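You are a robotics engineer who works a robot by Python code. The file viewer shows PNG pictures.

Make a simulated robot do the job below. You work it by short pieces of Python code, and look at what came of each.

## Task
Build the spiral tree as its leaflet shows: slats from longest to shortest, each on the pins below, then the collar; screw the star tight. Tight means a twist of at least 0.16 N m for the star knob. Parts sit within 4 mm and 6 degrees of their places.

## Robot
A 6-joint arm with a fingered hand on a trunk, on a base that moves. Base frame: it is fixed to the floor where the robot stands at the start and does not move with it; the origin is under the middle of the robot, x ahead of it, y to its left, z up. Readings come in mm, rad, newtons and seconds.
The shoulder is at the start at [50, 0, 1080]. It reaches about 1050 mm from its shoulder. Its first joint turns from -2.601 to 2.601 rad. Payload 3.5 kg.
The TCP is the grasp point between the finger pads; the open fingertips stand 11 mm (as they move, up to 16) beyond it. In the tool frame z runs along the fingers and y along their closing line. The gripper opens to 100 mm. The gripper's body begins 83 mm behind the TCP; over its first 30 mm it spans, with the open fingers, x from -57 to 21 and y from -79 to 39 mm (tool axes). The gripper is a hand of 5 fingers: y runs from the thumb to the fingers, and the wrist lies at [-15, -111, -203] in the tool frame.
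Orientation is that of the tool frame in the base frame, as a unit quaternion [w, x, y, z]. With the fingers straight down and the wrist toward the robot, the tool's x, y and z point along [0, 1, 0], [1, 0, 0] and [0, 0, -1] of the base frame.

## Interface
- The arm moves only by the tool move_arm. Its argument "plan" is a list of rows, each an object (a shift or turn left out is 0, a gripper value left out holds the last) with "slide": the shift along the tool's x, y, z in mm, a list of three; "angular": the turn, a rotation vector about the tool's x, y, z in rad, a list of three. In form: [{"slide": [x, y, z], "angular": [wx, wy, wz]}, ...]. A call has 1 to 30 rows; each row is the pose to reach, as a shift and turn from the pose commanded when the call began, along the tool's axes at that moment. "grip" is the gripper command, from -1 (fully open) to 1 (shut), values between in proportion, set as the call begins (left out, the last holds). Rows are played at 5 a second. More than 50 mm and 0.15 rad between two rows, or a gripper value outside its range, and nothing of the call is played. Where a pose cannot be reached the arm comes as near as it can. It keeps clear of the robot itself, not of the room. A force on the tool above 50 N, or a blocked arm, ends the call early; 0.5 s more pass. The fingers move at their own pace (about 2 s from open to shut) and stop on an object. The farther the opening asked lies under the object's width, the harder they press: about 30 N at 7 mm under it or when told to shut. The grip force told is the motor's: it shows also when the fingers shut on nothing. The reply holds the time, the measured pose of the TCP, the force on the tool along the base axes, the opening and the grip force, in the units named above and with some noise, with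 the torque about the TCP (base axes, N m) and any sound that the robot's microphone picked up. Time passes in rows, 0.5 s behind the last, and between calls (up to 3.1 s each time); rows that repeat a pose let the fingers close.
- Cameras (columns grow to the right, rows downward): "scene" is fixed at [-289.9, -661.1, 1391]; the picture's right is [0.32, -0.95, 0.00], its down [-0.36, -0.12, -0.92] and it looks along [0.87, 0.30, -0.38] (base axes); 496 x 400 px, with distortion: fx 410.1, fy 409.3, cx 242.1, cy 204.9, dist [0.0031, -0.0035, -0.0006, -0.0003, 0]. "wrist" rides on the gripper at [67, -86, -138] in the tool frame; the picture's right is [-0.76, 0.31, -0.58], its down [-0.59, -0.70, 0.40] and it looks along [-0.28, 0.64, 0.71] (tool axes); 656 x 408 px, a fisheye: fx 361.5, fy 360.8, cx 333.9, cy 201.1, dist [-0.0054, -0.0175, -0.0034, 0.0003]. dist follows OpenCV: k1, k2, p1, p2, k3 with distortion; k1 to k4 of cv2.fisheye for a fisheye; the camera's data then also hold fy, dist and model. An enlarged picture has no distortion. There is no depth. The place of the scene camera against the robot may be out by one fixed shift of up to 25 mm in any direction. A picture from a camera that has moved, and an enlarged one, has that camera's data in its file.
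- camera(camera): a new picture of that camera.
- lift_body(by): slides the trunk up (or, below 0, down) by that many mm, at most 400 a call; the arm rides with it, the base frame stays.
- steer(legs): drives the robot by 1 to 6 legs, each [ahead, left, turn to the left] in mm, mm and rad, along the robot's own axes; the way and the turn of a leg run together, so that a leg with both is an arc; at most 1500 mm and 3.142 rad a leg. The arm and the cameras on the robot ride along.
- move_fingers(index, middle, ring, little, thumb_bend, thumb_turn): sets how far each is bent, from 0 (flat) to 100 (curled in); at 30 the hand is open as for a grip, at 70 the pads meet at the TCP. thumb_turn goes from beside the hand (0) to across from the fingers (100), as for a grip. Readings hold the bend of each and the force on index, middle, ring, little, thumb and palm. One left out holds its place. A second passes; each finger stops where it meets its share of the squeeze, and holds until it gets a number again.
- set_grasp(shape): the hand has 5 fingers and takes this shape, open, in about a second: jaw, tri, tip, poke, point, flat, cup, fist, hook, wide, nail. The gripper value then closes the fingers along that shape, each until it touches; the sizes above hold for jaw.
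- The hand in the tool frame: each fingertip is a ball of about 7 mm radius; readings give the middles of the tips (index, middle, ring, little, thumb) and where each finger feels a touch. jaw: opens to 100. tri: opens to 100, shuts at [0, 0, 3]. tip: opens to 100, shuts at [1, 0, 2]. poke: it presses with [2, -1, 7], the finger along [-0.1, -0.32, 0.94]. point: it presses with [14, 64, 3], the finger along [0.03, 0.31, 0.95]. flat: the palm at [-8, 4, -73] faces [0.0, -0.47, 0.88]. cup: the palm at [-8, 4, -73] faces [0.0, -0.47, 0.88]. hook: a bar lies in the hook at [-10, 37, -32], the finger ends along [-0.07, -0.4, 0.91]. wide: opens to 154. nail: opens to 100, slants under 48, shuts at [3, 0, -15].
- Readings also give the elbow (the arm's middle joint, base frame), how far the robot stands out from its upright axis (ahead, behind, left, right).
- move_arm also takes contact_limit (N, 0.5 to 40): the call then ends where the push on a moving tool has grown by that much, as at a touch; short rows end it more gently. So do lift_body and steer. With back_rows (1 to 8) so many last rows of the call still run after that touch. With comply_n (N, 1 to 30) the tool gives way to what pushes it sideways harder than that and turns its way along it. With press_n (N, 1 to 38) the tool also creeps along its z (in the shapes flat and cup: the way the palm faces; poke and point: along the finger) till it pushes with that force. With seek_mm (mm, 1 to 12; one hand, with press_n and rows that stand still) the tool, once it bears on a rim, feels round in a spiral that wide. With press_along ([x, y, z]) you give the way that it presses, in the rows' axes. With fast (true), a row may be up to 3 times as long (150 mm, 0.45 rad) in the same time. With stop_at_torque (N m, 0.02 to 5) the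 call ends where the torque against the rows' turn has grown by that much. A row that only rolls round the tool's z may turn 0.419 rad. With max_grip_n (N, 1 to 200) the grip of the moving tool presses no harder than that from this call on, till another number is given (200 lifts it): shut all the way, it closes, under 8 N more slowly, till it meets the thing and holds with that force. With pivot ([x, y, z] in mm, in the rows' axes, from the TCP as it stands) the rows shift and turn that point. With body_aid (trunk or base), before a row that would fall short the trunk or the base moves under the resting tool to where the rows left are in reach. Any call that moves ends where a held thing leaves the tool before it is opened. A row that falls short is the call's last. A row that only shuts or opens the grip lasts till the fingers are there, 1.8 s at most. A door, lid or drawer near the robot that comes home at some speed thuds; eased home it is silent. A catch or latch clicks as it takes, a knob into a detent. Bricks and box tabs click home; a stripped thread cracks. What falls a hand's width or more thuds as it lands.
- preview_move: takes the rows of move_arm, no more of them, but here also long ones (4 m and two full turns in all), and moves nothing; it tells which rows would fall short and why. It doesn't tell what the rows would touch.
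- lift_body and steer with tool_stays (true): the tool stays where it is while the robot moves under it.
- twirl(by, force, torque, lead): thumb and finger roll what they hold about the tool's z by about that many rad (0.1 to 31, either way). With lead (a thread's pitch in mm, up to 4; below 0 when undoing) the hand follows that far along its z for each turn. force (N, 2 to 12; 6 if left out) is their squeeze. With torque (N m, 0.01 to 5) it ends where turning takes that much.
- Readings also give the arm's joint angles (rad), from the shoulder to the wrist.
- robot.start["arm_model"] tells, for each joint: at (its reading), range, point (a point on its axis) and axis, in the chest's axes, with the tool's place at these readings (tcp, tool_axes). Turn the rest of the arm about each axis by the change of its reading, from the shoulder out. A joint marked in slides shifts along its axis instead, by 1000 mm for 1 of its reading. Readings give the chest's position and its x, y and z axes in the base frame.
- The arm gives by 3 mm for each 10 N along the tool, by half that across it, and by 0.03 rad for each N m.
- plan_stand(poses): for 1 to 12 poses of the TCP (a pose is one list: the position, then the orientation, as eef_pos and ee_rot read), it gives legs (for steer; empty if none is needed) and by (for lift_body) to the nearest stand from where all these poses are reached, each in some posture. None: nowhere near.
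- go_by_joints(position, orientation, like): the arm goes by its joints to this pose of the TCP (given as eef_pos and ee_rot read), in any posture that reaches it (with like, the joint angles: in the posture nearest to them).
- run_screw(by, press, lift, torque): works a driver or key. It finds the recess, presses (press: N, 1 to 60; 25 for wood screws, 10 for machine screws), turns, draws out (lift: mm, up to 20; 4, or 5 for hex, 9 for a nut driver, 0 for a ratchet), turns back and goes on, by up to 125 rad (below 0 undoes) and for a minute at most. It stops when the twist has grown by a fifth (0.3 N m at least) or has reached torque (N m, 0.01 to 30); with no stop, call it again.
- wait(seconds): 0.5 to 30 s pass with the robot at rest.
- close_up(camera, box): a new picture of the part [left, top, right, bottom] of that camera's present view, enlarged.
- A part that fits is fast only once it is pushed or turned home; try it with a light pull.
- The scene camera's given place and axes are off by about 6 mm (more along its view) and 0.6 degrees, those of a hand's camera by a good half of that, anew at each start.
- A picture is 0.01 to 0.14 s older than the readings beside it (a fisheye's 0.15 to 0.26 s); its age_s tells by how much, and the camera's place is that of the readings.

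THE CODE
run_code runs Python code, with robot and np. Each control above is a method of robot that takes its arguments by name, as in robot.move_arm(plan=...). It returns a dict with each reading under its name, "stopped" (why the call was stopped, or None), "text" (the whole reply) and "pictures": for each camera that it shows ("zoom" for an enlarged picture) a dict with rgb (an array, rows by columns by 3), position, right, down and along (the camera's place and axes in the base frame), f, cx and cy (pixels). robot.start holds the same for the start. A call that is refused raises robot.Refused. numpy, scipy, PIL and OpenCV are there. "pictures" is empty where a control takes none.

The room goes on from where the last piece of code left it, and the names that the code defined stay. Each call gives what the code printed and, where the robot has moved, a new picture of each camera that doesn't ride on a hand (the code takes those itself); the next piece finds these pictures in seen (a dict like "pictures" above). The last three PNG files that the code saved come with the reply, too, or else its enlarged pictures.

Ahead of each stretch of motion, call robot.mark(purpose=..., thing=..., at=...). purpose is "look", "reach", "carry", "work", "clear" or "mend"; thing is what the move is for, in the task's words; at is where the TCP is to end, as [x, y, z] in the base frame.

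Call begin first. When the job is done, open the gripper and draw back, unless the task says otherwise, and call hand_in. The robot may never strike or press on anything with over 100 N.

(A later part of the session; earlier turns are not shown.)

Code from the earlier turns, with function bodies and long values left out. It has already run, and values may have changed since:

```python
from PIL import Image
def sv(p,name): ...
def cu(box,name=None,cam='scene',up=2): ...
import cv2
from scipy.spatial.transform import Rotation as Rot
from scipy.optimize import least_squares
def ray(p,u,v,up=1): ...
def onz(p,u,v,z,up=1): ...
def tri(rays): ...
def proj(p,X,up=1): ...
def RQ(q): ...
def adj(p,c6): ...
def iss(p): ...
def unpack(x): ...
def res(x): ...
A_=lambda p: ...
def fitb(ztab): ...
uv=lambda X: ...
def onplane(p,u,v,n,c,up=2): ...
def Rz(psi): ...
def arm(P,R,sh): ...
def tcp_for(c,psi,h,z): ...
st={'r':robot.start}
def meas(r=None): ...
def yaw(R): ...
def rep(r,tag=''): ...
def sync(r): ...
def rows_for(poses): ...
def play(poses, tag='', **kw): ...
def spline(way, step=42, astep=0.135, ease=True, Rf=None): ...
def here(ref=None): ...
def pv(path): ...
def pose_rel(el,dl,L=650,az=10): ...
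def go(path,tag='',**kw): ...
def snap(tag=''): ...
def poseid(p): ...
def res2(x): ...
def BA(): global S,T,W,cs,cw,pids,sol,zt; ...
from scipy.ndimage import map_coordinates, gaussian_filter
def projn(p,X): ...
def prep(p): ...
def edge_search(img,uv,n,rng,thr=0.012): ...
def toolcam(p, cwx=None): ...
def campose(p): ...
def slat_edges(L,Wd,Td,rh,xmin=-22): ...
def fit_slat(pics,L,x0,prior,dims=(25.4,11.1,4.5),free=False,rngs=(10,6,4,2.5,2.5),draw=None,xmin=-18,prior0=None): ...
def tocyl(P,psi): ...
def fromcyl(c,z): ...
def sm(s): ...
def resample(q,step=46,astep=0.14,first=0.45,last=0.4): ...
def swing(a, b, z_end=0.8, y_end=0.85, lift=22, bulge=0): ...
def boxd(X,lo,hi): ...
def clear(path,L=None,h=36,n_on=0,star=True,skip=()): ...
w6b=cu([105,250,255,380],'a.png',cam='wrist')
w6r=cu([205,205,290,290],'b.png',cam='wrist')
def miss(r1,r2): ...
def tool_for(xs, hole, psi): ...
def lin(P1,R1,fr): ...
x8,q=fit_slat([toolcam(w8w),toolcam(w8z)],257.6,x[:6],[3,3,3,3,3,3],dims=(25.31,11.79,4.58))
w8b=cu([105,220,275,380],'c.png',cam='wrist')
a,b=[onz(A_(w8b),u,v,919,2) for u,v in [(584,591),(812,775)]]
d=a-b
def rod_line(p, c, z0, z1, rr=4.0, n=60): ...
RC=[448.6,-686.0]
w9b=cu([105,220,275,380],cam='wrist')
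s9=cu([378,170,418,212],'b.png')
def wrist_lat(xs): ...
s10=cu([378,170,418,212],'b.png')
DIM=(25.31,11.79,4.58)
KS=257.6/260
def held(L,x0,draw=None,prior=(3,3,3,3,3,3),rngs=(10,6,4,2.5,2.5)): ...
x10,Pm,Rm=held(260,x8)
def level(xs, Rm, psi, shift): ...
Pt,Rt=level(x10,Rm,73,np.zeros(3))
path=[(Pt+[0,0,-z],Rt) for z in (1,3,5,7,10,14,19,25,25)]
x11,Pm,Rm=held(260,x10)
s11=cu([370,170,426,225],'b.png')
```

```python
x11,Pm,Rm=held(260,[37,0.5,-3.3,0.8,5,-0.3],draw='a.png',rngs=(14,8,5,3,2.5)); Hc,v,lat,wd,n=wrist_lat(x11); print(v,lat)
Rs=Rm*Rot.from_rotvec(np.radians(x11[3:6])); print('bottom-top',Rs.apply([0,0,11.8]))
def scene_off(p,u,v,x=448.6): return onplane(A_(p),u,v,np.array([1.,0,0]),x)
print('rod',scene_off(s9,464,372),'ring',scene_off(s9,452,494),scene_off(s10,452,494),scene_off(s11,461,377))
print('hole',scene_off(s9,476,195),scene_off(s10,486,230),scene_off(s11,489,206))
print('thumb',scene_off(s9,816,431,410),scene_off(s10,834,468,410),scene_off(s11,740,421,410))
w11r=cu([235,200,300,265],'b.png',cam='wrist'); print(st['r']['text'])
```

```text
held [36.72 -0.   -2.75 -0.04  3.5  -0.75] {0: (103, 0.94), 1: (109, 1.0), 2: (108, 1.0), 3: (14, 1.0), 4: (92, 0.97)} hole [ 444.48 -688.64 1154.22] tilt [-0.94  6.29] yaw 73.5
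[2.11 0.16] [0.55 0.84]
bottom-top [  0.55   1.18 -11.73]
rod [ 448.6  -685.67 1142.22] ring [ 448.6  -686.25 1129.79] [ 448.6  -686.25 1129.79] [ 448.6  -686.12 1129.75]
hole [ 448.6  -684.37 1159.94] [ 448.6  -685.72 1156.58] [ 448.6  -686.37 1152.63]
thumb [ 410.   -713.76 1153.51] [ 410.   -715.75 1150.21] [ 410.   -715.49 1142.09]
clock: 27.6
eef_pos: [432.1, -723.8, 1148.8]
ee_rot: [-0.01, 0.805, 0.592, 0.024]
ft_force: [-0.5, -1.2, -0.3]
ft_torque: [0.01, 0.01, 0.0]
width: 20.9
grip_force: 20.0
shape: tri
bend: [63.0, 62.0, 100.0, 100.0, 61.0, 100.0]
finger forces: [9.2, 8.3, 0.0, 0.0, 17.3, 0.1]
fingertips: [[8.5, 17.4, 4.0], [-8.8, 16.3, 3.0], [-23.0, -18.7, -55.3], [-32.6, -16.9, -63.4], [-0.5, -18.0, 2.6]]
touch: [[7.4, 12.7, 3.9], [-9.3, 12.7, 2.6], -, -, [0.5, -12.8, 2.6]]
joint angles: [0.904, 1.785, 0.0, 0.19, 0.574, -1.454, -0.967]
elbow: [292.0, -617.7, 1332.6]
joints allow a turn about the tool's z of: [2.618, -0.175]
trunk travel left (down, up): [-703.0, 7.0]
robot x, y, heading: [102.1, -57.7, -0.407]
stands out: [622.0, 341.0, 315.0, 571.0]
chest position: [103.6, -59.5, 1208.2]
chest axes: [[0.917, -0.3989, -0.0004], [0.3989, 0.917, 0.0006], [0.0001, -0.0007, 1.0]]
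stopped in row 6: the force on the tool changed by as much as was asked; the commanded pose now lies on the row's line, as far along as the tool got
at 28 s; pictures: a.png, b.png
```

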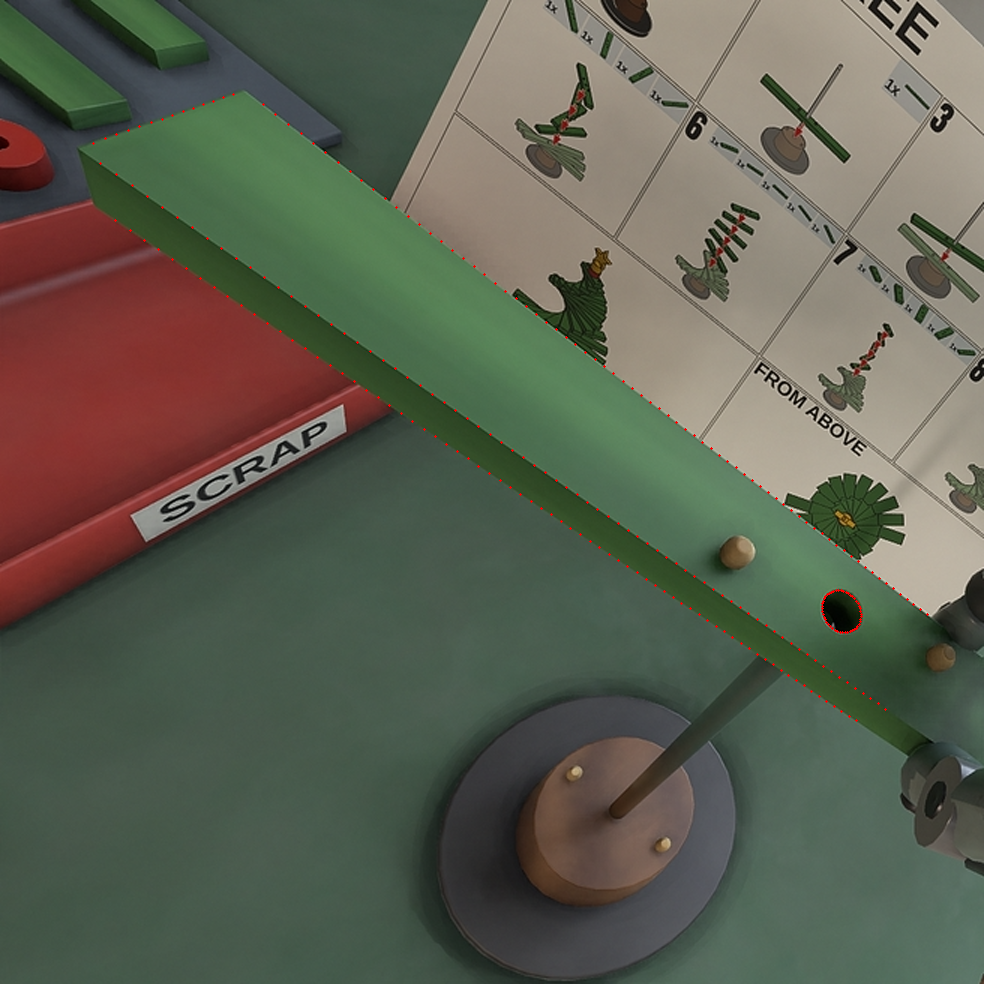

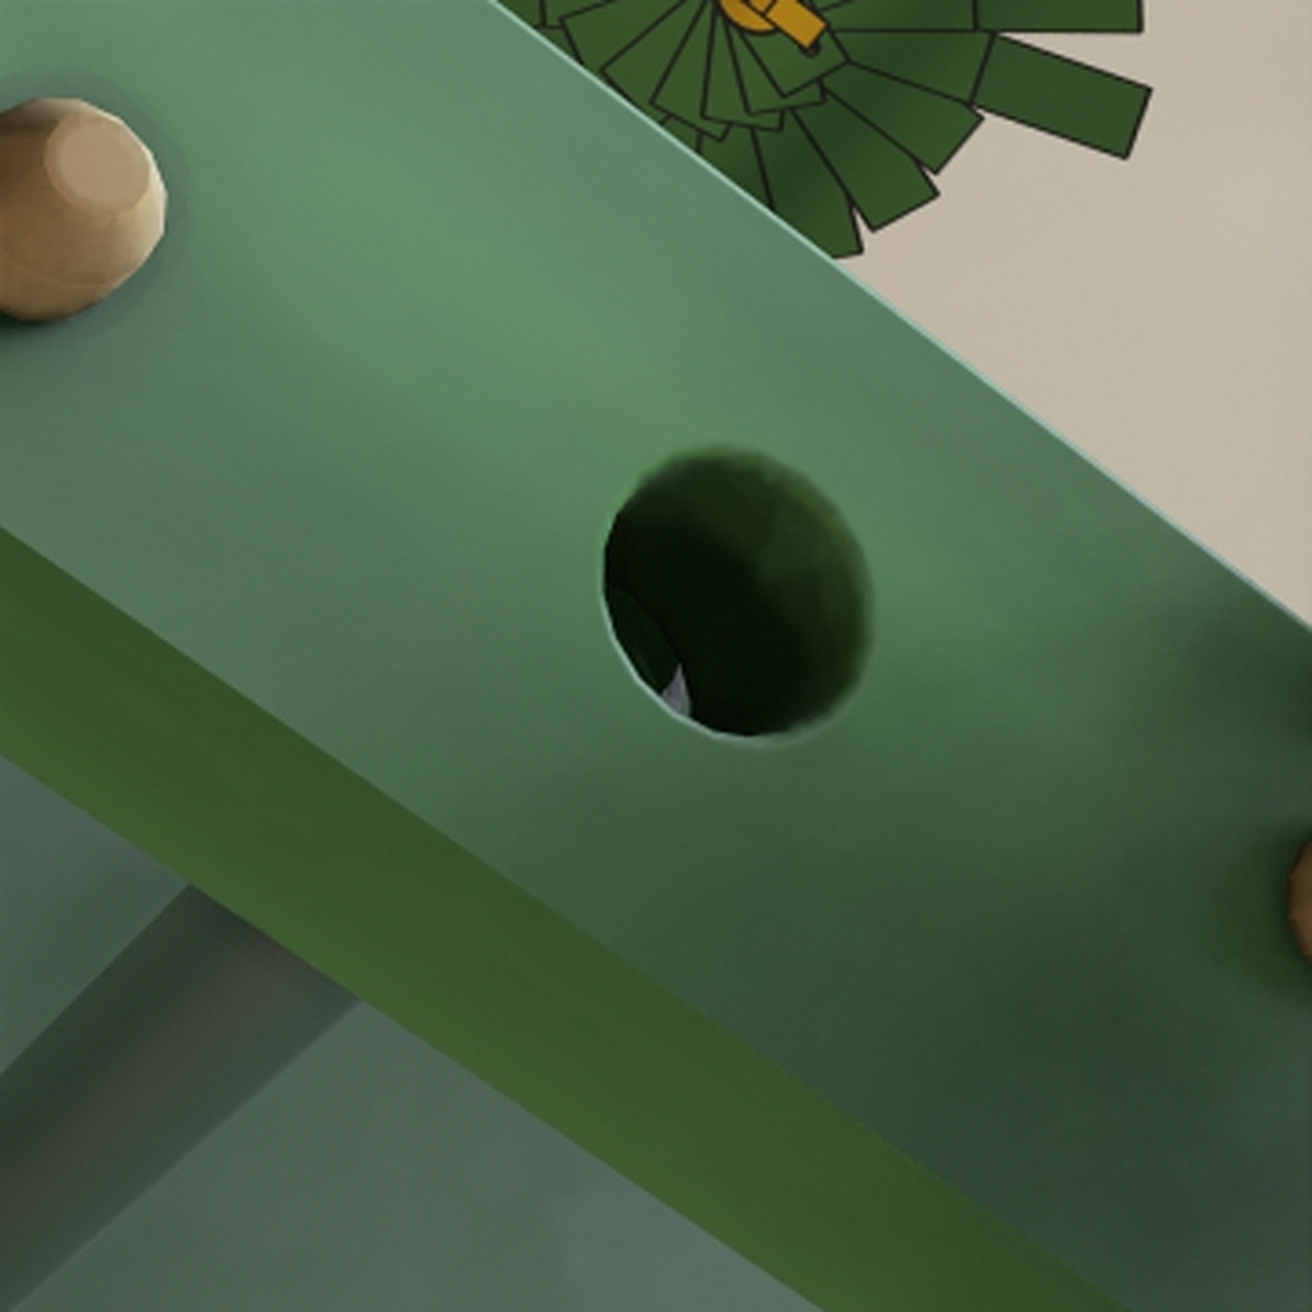

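```python
robot.mark(purpose='mend',thing='longest slat',at=(st['P']+[2.5,0,29]).tolist())
xg=x11.copy(); xg[4]=2.0
Pt,Rt=level(xg,Rm,73,np.array([2.6,0.3,25.]))
r=play(lin(Pt,Rt,[0.2,0.6,0.9,1,1,1,1]))
x12,Pm,Rm=held(260,xg,rngs=(14,8,5,3,2.5)); print(wrist_lat(x12))
w12r=cu([205,205,290,290],'a.png',cam='wrist'); s12=cu([378,162,418,204],'b.png')
```

```text
t 29.0 P [ 435.5 -723.3 1176.8] dP [ 0.94 -0.1  -0.08] dR [ 0.08  0.02 -0.08] yaw 72.2 F [0.4, 0.4, -0.5] T [0.01, 0.0, 0.02] w 20.9 gf 19.7 
held [38.   -2.69 -3.7   3.14  1.36  0.91] {0: (43, 0.53), 1: (34, 1.0), 2: (58, 0.53), 3: (11, 0.73), 4: (95, 0.95)} hole [ 445.27 -685.19 1179.15] tilt [ 3.19 -0.41] yaw 71.3
(array([ 445.27, -685.19, 1179.15]), array([-0.4 , -0.14]), array([0.65, 0.76]), np.float64(7.475721115334563), np.int64(54))
at 29 s; pictures: scene, a.png, b.png
```

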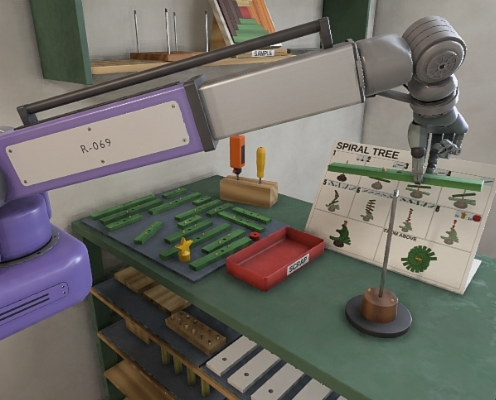

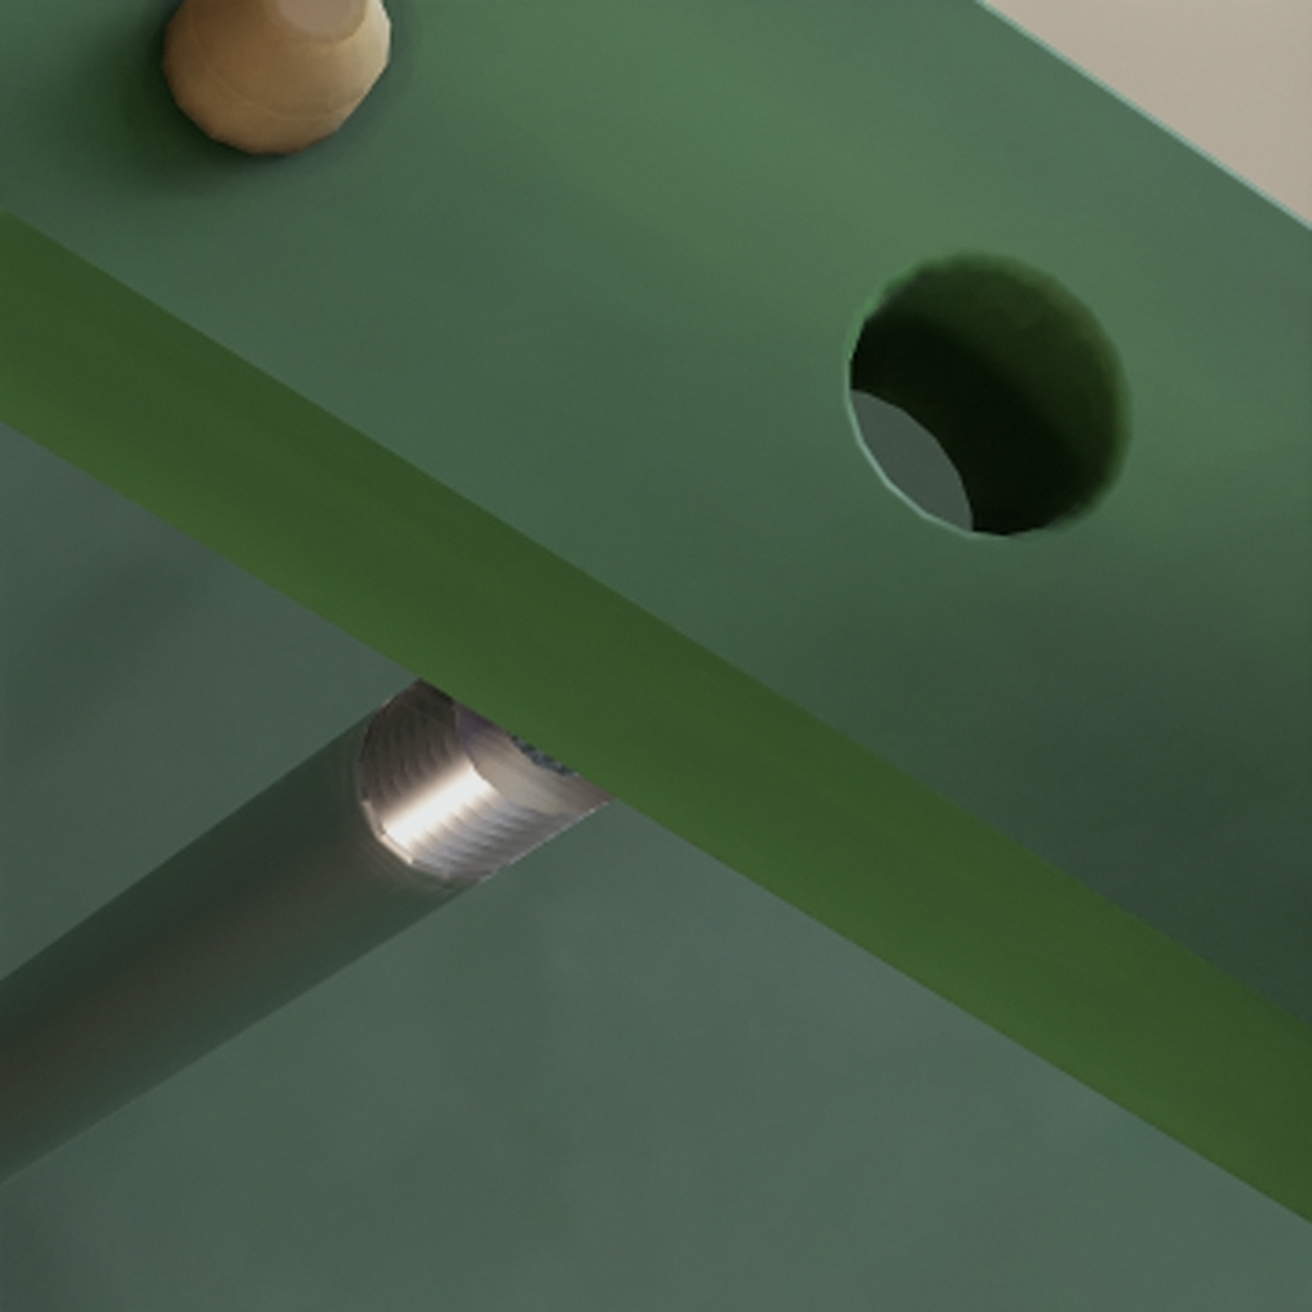

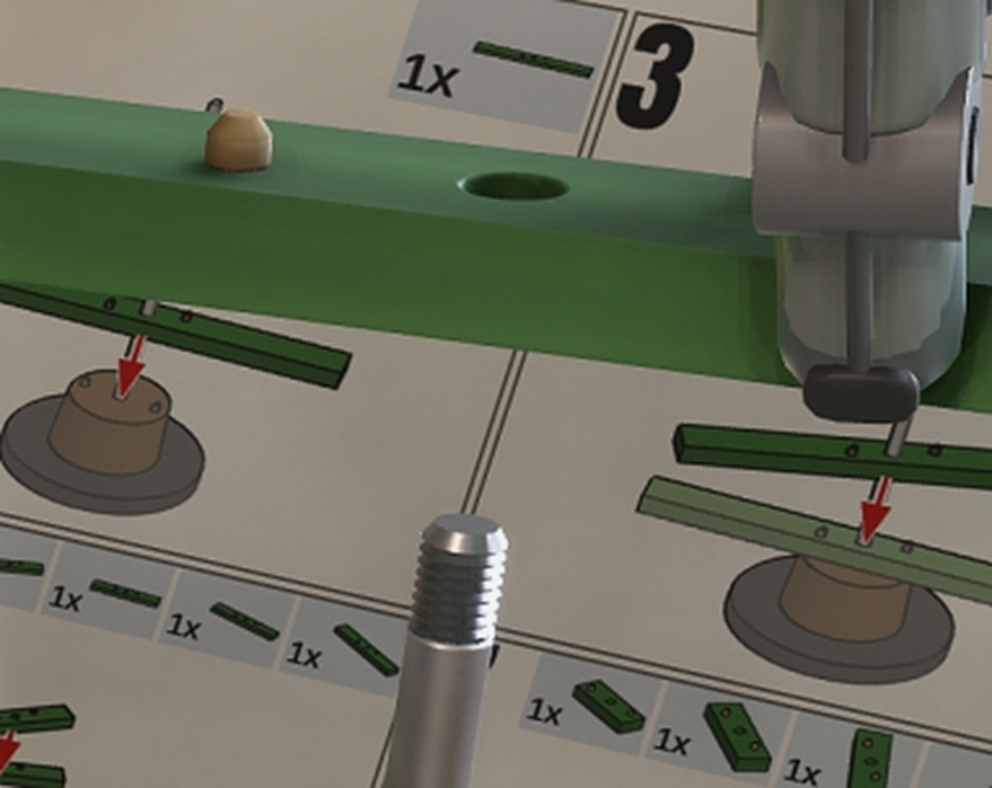

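```python
def held(L,x0,draw=None,prior=(3,3,3,3,3,3),quiet=False,xmin=-18):
    pz=cu([170,150,400,380],cam='wrist'); pw=cu([30,40,340,330],cam='wrist'); best=None
    for dp in (0,-2.5,2.5,-5,5,8):
        xi=np.array(x0[:6],float); xi[4]+=dp; xi[2]-=xi[0]*np.radians(dp)
        x,q=fit_slat([toolcam(pw),toolcam(pz)],L*KS,xi,prior,dims=DIM,rngs=(12,7,4,2.5,2.5),xmin=xmin)
        sc=sum(n*f for n,f in q.values()); mn=min(f for n,f in q.values())
        if best is None or sc>best[0]: best=(sc,x,q)
        if mn>=0.8 and len(q)==5 and min(q[0][0],q[2][0])>0.6*q[1][0]: best=(sc,x,q); break
    sc,x,q=best
    if draw: fit_slat([toolcam(pw),toolcam(pz)],L*KS,x[:6],prior,dims=DIM,rngs=(2.5,),draw=draw,xmin=xmin)
    Pm,Rm=campose(pz); Rs=Rm*Rot.from_rotvec(np.radians(x[3:6]))
    if not quiet: print('held',x[:6],[v for v in q.values()],'hole',Pm+Rm.apply(x[:3]),'tilt',np.degrees((Rz(yaw(Rs)).inv()*Rs).as_rotvec())[:2],'yaw %.1f'%yaw(Rs))
    return x[:6],Pm,Rm
x12,Pm,Rm=held(260,x10)
def rod_tip(p,c0,hide=None,free=False,draw=None,par0=None):
    # fit (x,y) of the rod's tip at the fixed height c0[2]
    img=prep(p); par=np.array(par0 if par0 is not None else RPAR,float); hv=np.array(c0[:2])-p['position'][:2]; a0_=np.arctan2(hv[1],hv[0])
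    def model(v):
        c=np.array([v[0],v[1],c0[2]]); rd,rr,zc,zr=v[2:]; X=[];Tg=[];lb=[]
        for l,(rad,dz,angs) in enumerate([(rd,0,np.linspace(0,2*np.pi,40,endpoint=False)),(rr,zc,np.pi+np.linspace(-1.1,1.1,20)),(rr,zr,np.pi+np.linspace(-1.1,1.1,20))]):
            for a in angs+a0_: X.append(c+[rad*np.cos(a),rad*np.sin(a),-dz]); Tg.append([-np.sin(a),np.cos(a),0]); lb.append(l)
        for sg in (-1,1):
            a=a0_+sg*(np.pi/2+0.04)
            for dz in np.linspace(3,35,20): X.append(c+[rr*np.cos(a),rr*np.sin(a),-dz]); Tg.append([0,0,1.]); lb.append(3)
        return np.array(X),np.array(Tg),np.array(lb)
    def nrm(v):
        X,Tg,lb=model(v); u=projn(p,X); tg=projn(p,X+0.05*Tg)-u; tg/=np.linalg.norm(tg,axis=1)[:,None]
        vis=np.ones(len(X),bool) if hide is None else ~hide(X)
        return u,np.stack([-tg[:,1],tg[:,0]],1),lb,vis
    best=(-1,)
    for dx in np.arange(-5,5.01,0.2):
        for dy in np.arange(-5,5.01,0.2):
            if dx==-5 and dy==-5: X0,_,_=model(np.r_[c0[:2],par]); u0,n0,lb,_=nrm(np.r_[c0[:2],par])
            X=X0+[dx,dy,0]; u=projn(p,X); a=u+1.5*n0; b=u-1.5*n0
            g=np.linalg.norm(img[np.clip(a[:,1].round().astype(int),0,img.shape[0]-1),np.clip(a[:,0].round().astype(int),0,img.shape[1]-1)]-img[np.clip(b[:,1].round().astype(int),0,img.shape[0]-1),np.clip(b[:,0].round().astype(int),0,img.shape[1]-1)],axis=1)
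            g=np.sqrt(np.minimum(g,0.4))
            if hide is not None: g=np.where(hide(X),0.3,g)
            if g.sum()>best[0]: best=(g.sum(),dx,dy)
    v=np.r_[c0[0]+best[1],c0[1]+best[2],par]; vp=v.copy(); sg=np.r_[2,2,[0.5 if free else 1e-3]*4]
    for rng in (4,3,2.5):
        u,n,lb,vis=nrm(v); d,ok=edge_search(img,u,n,rng); ok&=vis; m=u+d[:,None]*n
        def rr_(v):
            e=(((projn(p,model(v)[0])-m)*n).sum(1))[ok]/0.6; return np.r_[np.sign(e)*np.sqrt(np.log1p(e**2)),(v-vp)/sg]
        v=least_squares(rr_,v,x_scale=np.minimum(sg,1)).x
    e=((projn(p,model(v)[0])-m)*n).sum(1); q=[(int((ok&(lb==l)).sum()),int((ok&(lb==l)&(np.abs(e)<1.2)).sum())) for l in range(4)]
    if draw:
        im=np.asarray(p['rgb']).astype('uint8').copy()
        for (a,b),o in zip(projn(p,model(v)[0]),vis):
            if o: cv2.circle(im,(int(round(a)),int(round(b))),1,(255,0,0),-1)
        Image.fromarray(im).save(draw)
    return v,q
RPAR=[2.8,3.8,1.4,12.3]
v,q=rod_tip(A_(w6r),[448.6,-686,1142.1],free=True,draw='a.png'); print(v,q); RPAR=v[2:]
def hider(p,Pm,Rm,xs):
    Rs=Rm*Rot.from_rotvec(np.radians(xs[3:6])); Hc=Pm+Rm.apply(xs[:3]); o=Rs.inv().apply(p['position']-Hc); Mi=Rs.inv().as_matrix()
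    def hide(X):
        Y=(X-Hc)@Mi.T; t=(11.8-o[2])/(Y[:,2]-o[2]); return o[1]+t*(Y[:,1]-o[1])>-13.2
    return hide
p=A_(w12r); v,q=rod_tip(p,[447,-687.3,1142.1],hide=hider(p,Pm,Rm,x12),draw='b.png'); print(v,q)
Hc=Pm+Rm.apply(x12[:3]); print('hole-rod (wrist)',Hc-[v[0],v[1],1142.1])
print('scene',scene_off(s12,514,185)-scene_off(s12,465,522))
```

```text
held [37.07 -0.09  0.63  0.11 -1.17 -1.  ] [(105, 0.99), (108, 1.0), (106, 0.97), (14, 1.0), (94, 0.94)] hole [ 447.41 -687.   1174.85] tilt [ 0.21 -2.9 ] yaw 73.3
[ 448.73 -686.45    2.94    3.89    1.49   11.59] [(28, 23), (3, 1), (19, 16), (40, 36)]
[ 447.03 -687.37    2.94    3.89    1.49   11.59] [(0, 0), (5, 4), (18, 16), (32, 27)]
hole-rod (wrist) [ 0.38  0.38 32.75]
scene [ 0.    0.17 33.7 ]
at 29 s; pictures: a.png, b.png
```

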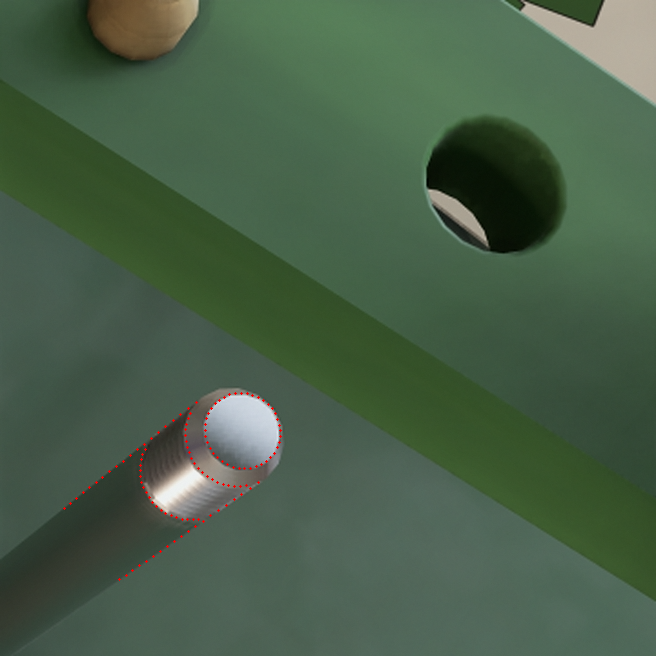

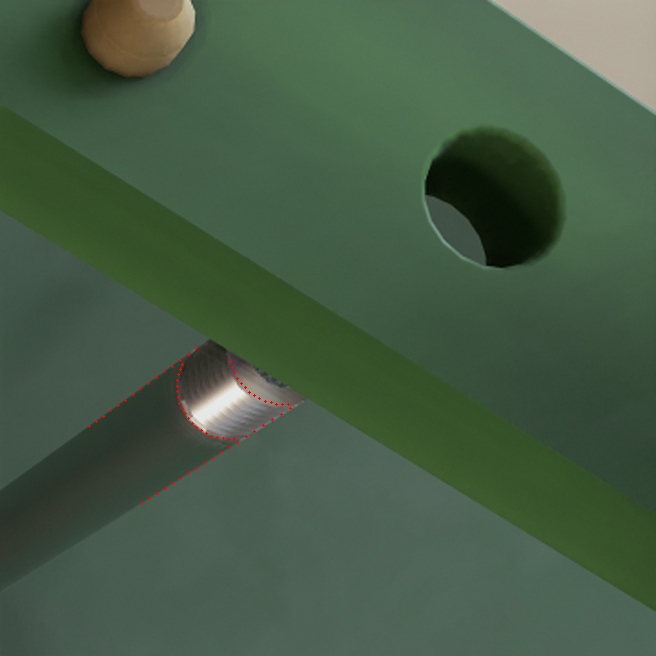

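```python
robot.mark(purpose='carry',thing='longest slat',at=[435.5,-722.5,925.])
Pt,Rt=level(x12,Rm,73,np.array([-0.1,-0.05,0]))
r=play(lin(Pt+[0,0,-17],Rt,[0.5,0.9,1]))
x13,Pm,Rm=held(260,x12); print(wrist_lat(x13))
path=[(Pt+[0,0,-z],Rt) for z in (19,21,23,25,27,29)]
r=play(path,contact_limit=2)
x13,Pm,Rm=held(260,x12); print(wrist_lat(x13))
s13=cu([378,170,418,212],'b.png'); w13r=cu([235,200,300,265],'a.png',cam='wrist')
```

```text
t 30.0 P [ 434.7 -723.2 1158.1] dP [0.52 0.33 0.1 ] dR [0.03 0.31 0.27] yaw 72.3 F [0.1, 0.0, -1.4] T [-0.01, 0.03, 0.0] w 20.9 gf 20.1 
held [37.42  0.54  0.68  0.   -1.32  0.22] [(103, 0.98), (108, 1.0), (107, 1.0), (14, 1.0), (95, 0.96)] hole [ 448.66 -688.48 1158.22] tilt [ 0.16 -0.38] yaw 72.1
(array([ 448.66, -688.48, 1158.22]), array([-0.22, -0.08]), array([0.59, 0.81]), np.float64(7.719280802440163), np.int64(60))
 t 31.7 P [ 435.1 -723.9 1144.4] dP [ 0.92 -0.37 -1.6 ] dR [0.03 0.31 0.27] yaw 72.3 F [0.6, -1.0, -0.4] T [-0.01, -0.01, 0.0] w 20.9 gf 20.3 
held [37.39  0.65  0.94 -0.06 -1.22  0.16] [(105, 0.96), (108, 1.0), (107, 1.0), (14, 1.0), (96, 0.94)] hole [ 447.83 -688.32 1144.47] tilt [ 0.23 -0.28] yaw 72.0
(array([ 447.83, -688.32, 1144.47]), array([0., 0.]), array([0.59, 0.81]), np.float64(7.756526404351929), np.int64(60))
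at 32 s; pictures: scene, b.png, a.png
```

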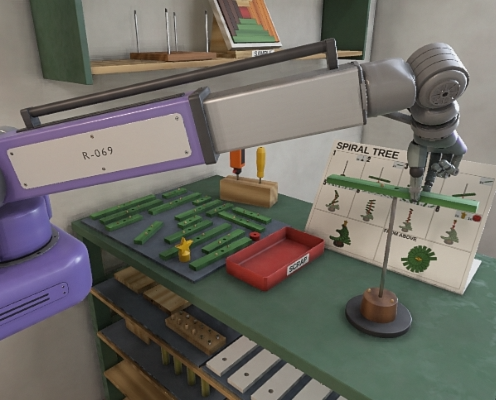

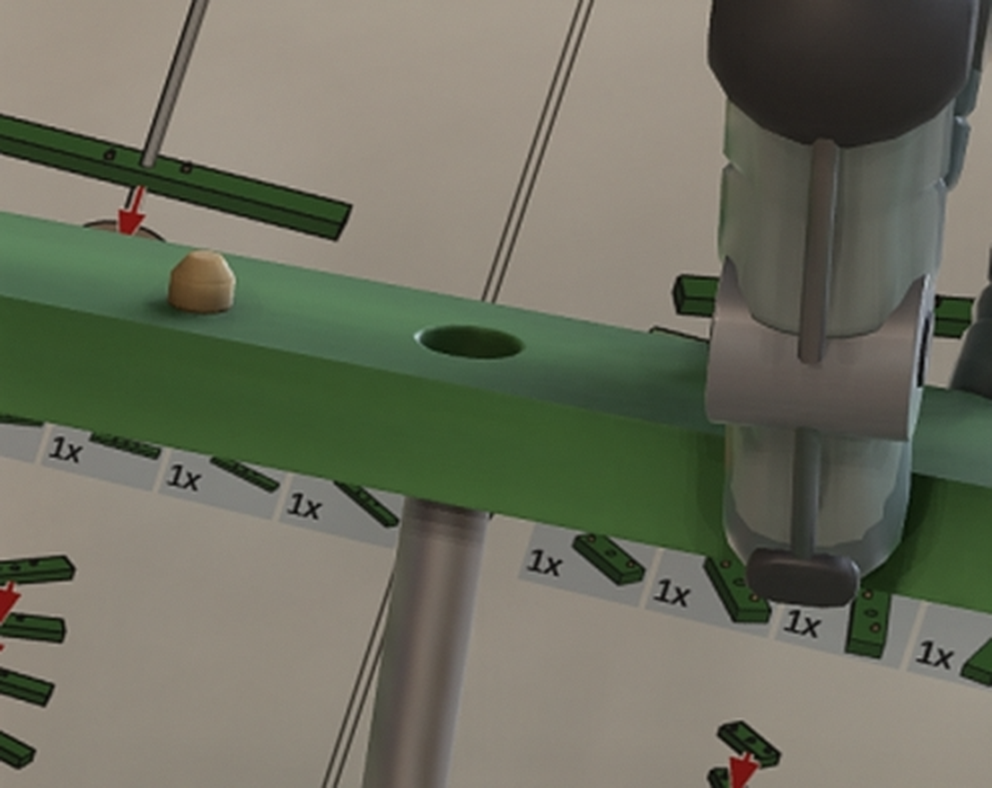

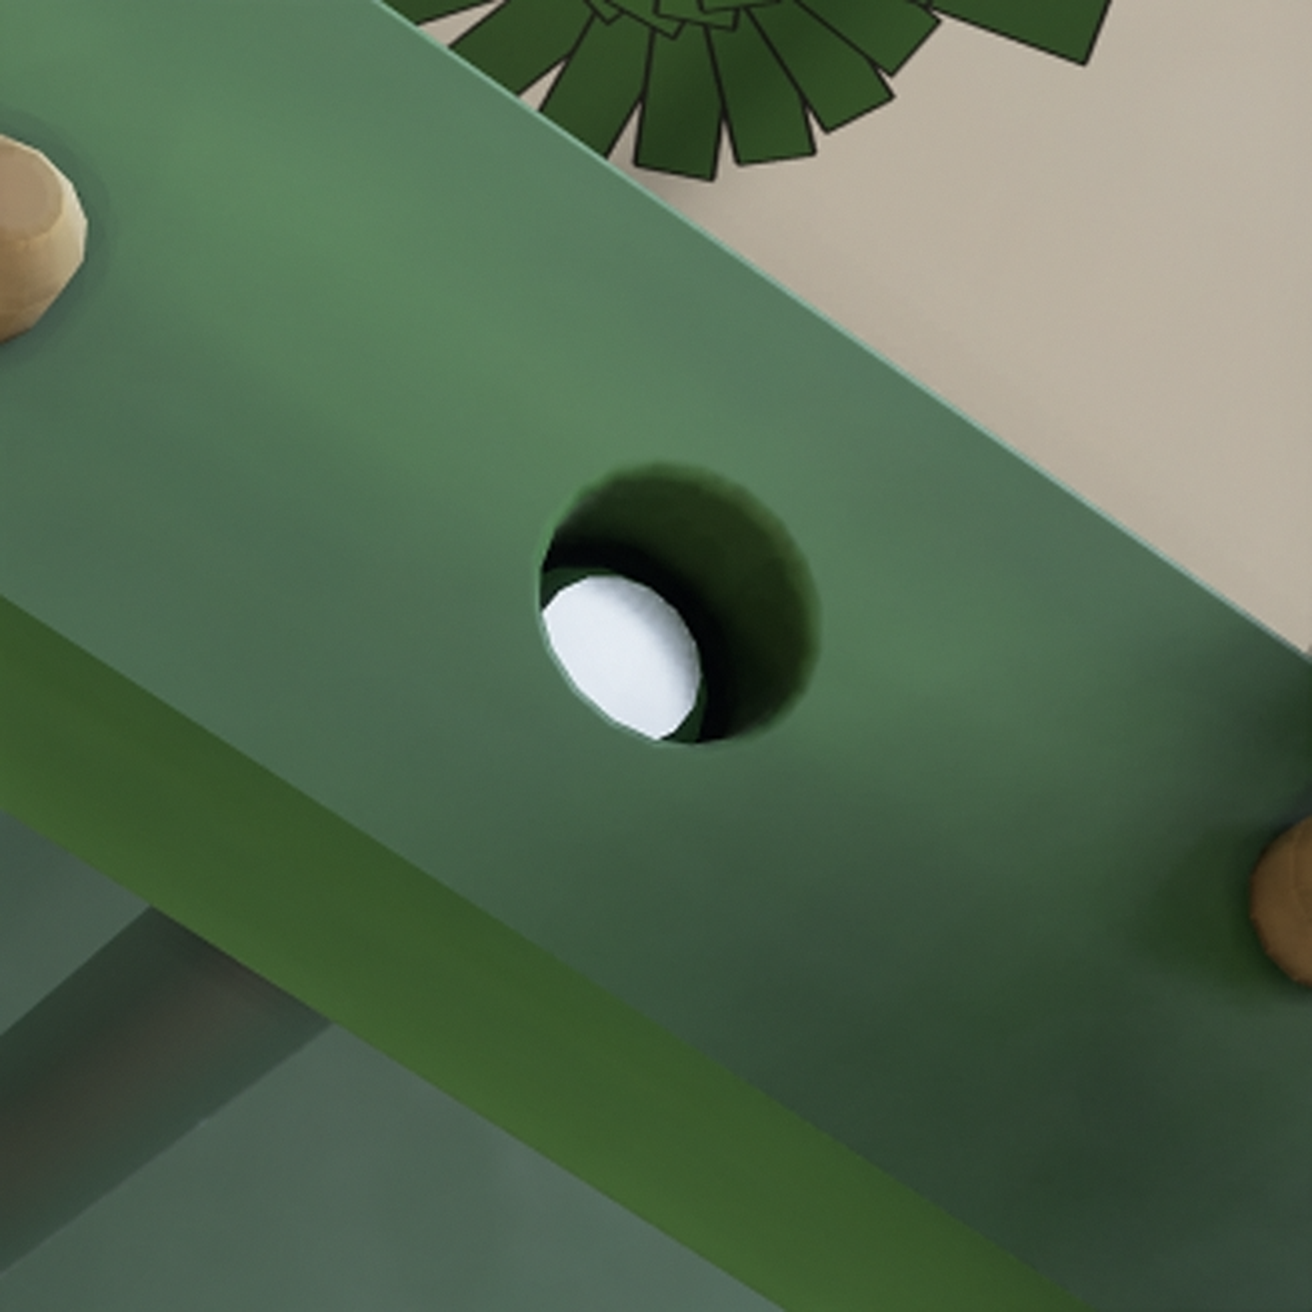

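```python
def down(dz,n,shift=(0,0),R1=None,tag='',**kw):
    return play(lin(st['P']+[shift[0],shift[1],-dz],R1 if R1 is not None else st['R'],np.arange(1,n+1)/n),tag,**kw)
r=down(70,14,contact_limit=3)
x14,Pm,Rm=held(260,x13); print(wrist_lat(x14))
w14=cu([170,150,400,380],'a.png',cam='wrist')
if not r['stopped'] and abs(x14[4]-x13[4])<2:
    r=down(70,14,contact_limit=3)
    x14,Pm,Rm=held(260,x13); print(wrist_lat(x14))
    w14=cu([170,150,400,380],'b.png',cam='wrist')
```

```text
t 34.9 P [ 434.  -721.7 1075. ] dP [-0.18  1.83 -1.  ] dR [0.03 0.31 0.27] yaw 72.3 F [-1.0, 0.0, -0.7] T [0.0, 0.03, 0.02] w 20.7 gf 19.6 
held [37.49  0.73  0.16 -0.21 -1.62  1.15] [(103, 0.95), (109, 1.0), (108, 0.99), (14, 1.0), (79, 0.66)] hole [ 447.12 -687.46 1076.7 ] tilt [ 0.11 -0.66] yaw 71.1
(array([ 447.12, -687.46, 1076.7 ]), array([-0.38, -0.03]), array([0.59, 0.81]), np.float64(7.707784047917541), np.int64(60))
 t 38.1 P [ 434.6 -723.9 1006.3] dP [ 0.42 -0.37  0.3 ] dR [0.03 0.31 0.27] yaw 72.3 F [0.4, -0.2, 0.1] T [-0.02, 0.0, 0.0] w 21.8 gf 19.7 
held [37.14  0.03 -0.79 -0.56 -0.7   0.42] [(103, 0.94), (109, 1.0), (108, 1.0), (13, 0.92), (79, 0.8)] hole [ 446.92 -688.86 1007.76] tilt [-0.24  0.21] yaw 71.8
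(array([ 446.92, -688.86, 1007.76]), array([-0.31, -0.08]), array([0.6, 0.8]), np.float64(7.721708450716547), np.int64(60))
at 38 s; pictures: scene, a.png, b.png
```

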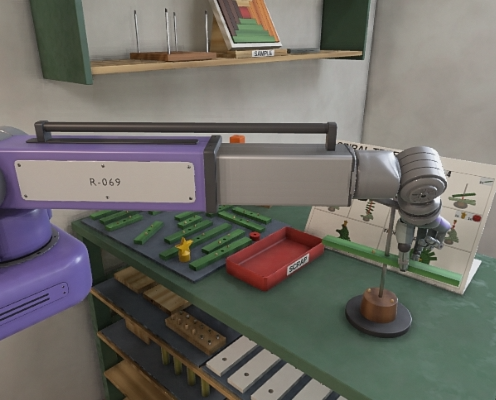

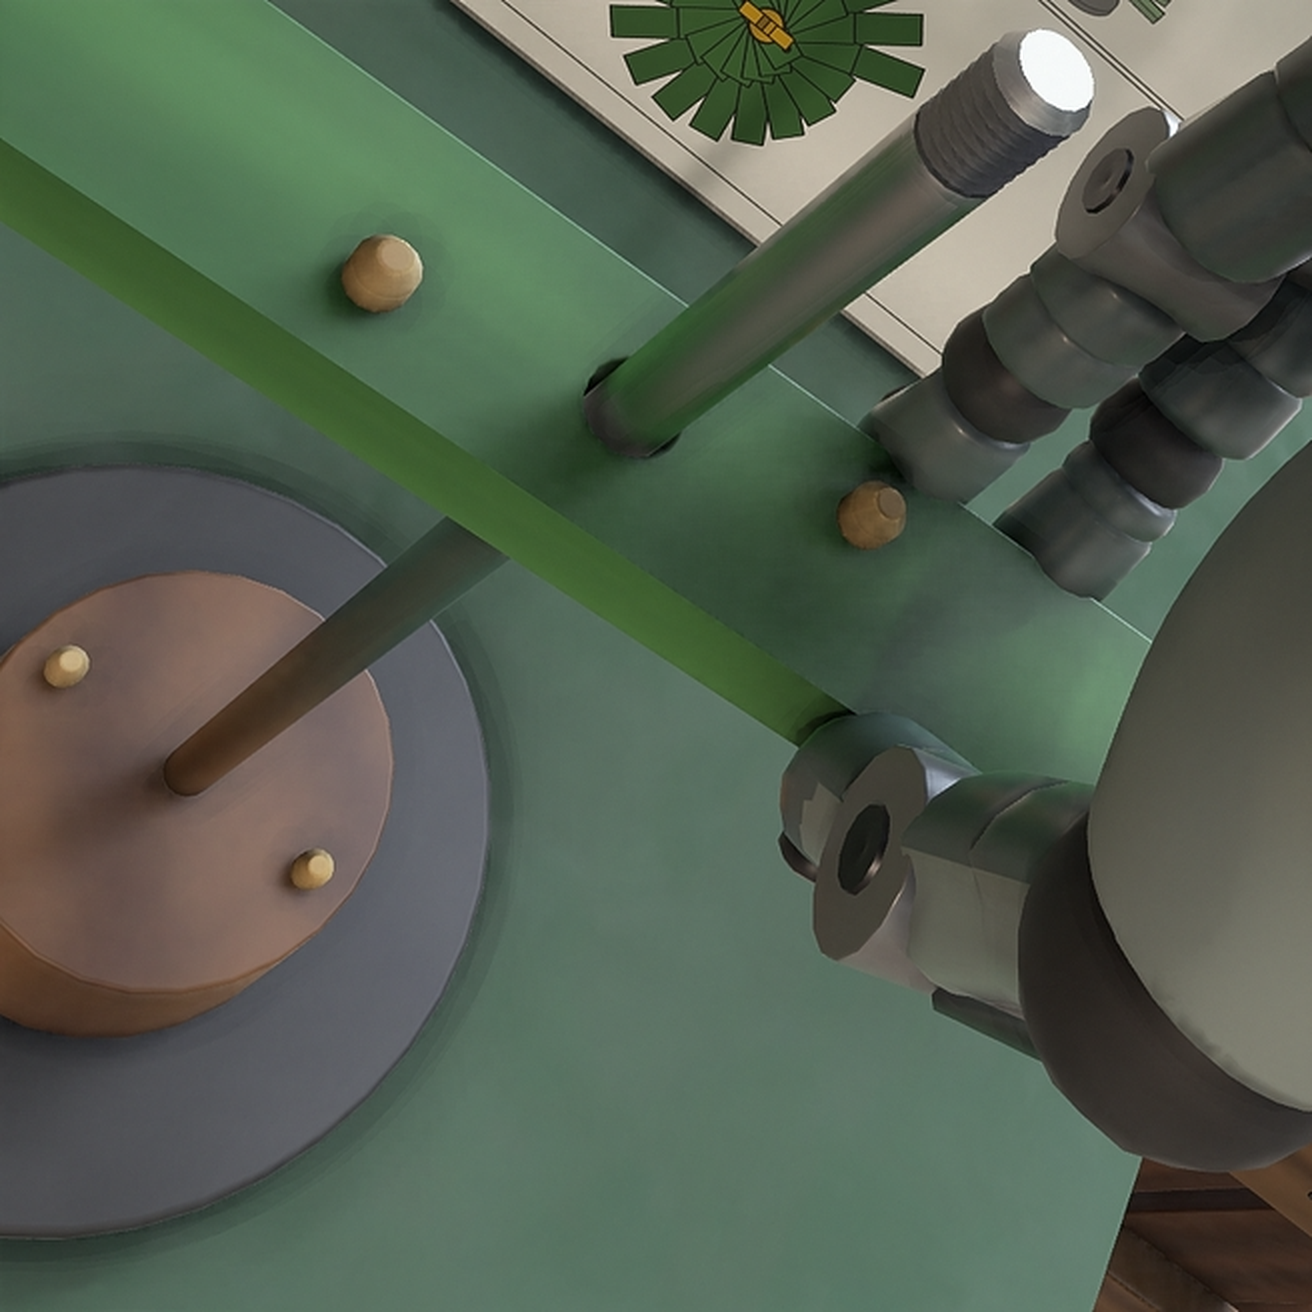

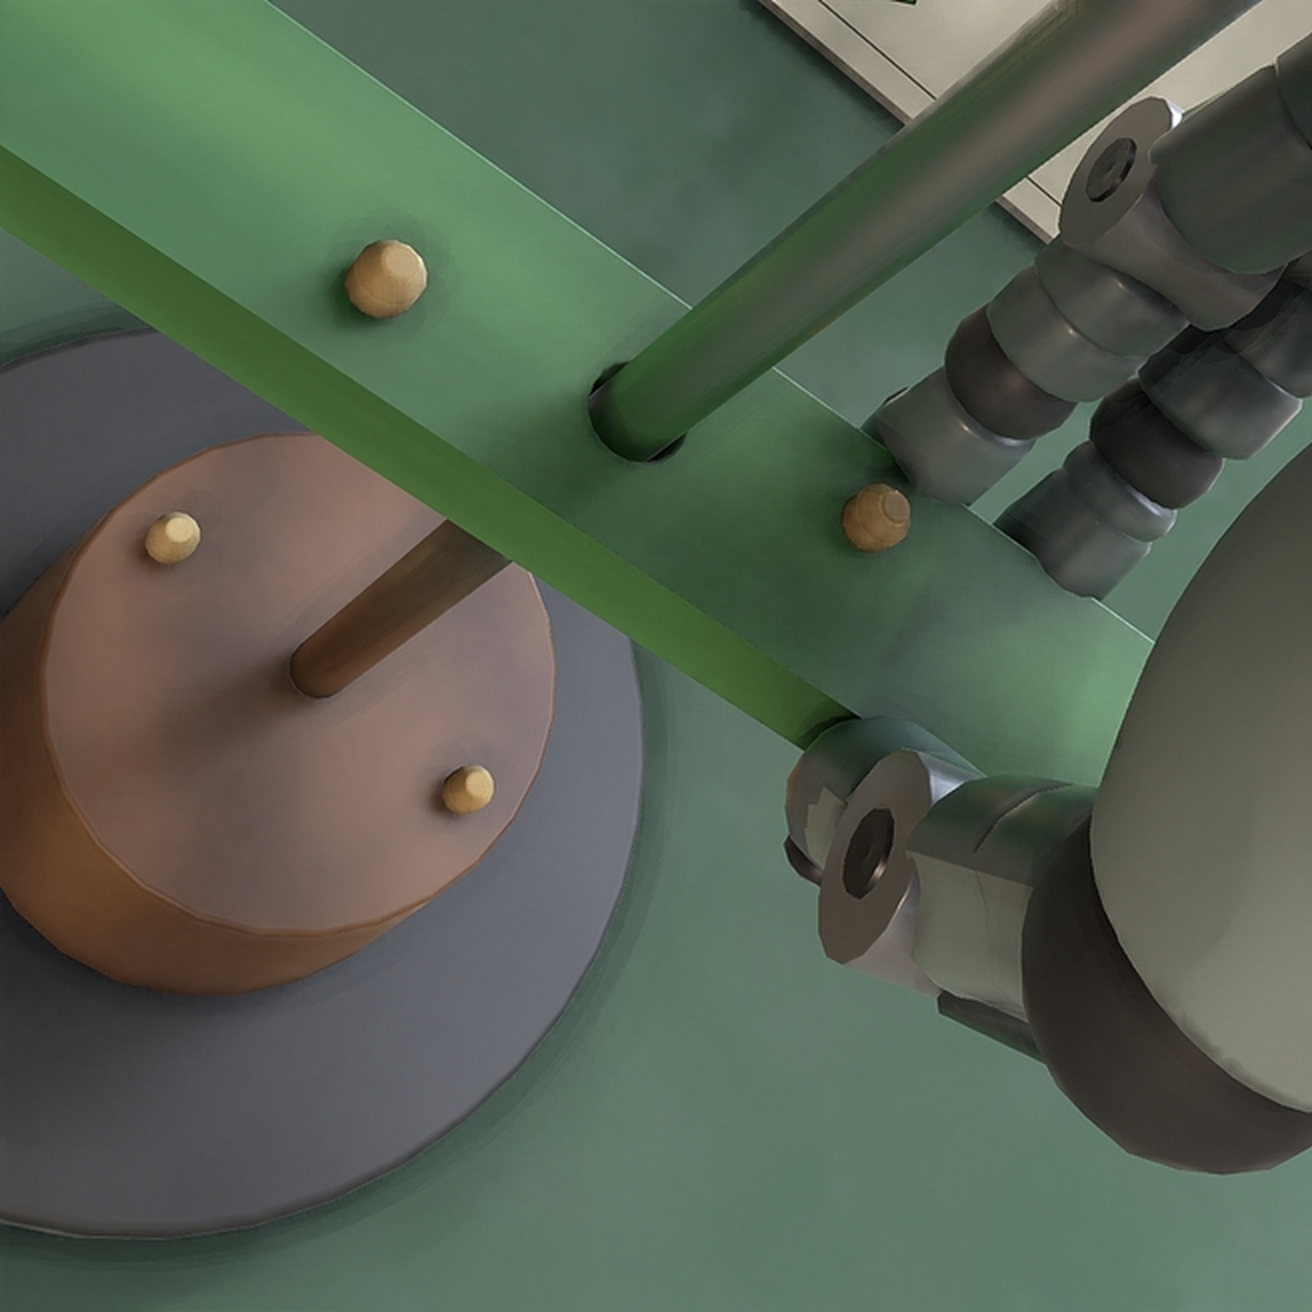

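```python
a,b=[onz(A_(w14),u,v,919,2) for u,v in [(178,528),(473,779)]]; d=a-b; pin=np.degrees(np.arctan2(d[1],d[0])); print((a+b)/2,np.linalg.norm(d),pin)
Pt,Rt=level(x14,Rm,pin+10,np.zeros(3))
r=play(lin(Pt+[0,0,-72],Rt,np.arange(1,16)/15),contact_limit=3)
x15,Pm,Rm=held(260,x14)
s15=cu([340,265,420,330],'a.png')
r=down(14,7,contact_limit=3)
x15,Pm,Rm=held(260,x14)
s16=cu([340,265,420,330],'b.png'); w16=cu([170,150,400,380],'c.png',cam='wrist')
```

```text
[ 447.05 -688.55  919.  ] 48.15800983328811 62.88472782103304
 t 41.5 P [ 435.1 -723.9  934.2] dP [ 0.25 -0.18  0.06] dR [0.16 0.01 0.28] yaw 73.3 F [-0.7, 0.6, -0.5] T [0.0, -0.03, -0.04] w 21.0 gf 19.6 
held [37.26 -0.13 -0.98 -0.49 -0.99  0.54] [(98, 0.93), (109, 1.0), (107, 1.0), (14, 1.0), (75, 0.84)] hole [ 446.42 -688.53  936.36] tilt [-0.2  -0.01] yaw 72.8
 t 43.6 P [ 435.3 -723.8  923.2] dP [ 0.45 -0.08  3.06] dR [ 0.23 -0.08  0.12] yaw 73.2 F [-0.3, -2.6, 0.3] T [0.04, 0.0, -0.03] w 20.5 gf 20.1 STOP stopped in row 7: the force on the tool changed by as much as was asked; the commanded pose now lies on the row's line, as far along as the tool got
held [36.74 -0.98 -2.96 -0.92  2.55 -1.04] [(99, 0.92), (109, 1.0), (107, 1.0), (14, 1.0), (76, 0.84)] hole [ 446.82 -687.21  926.77] tilt [-0.58  3.59] yaw 74.3
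at 44 s; pictures: scene, a.png, b.png, c.png
```

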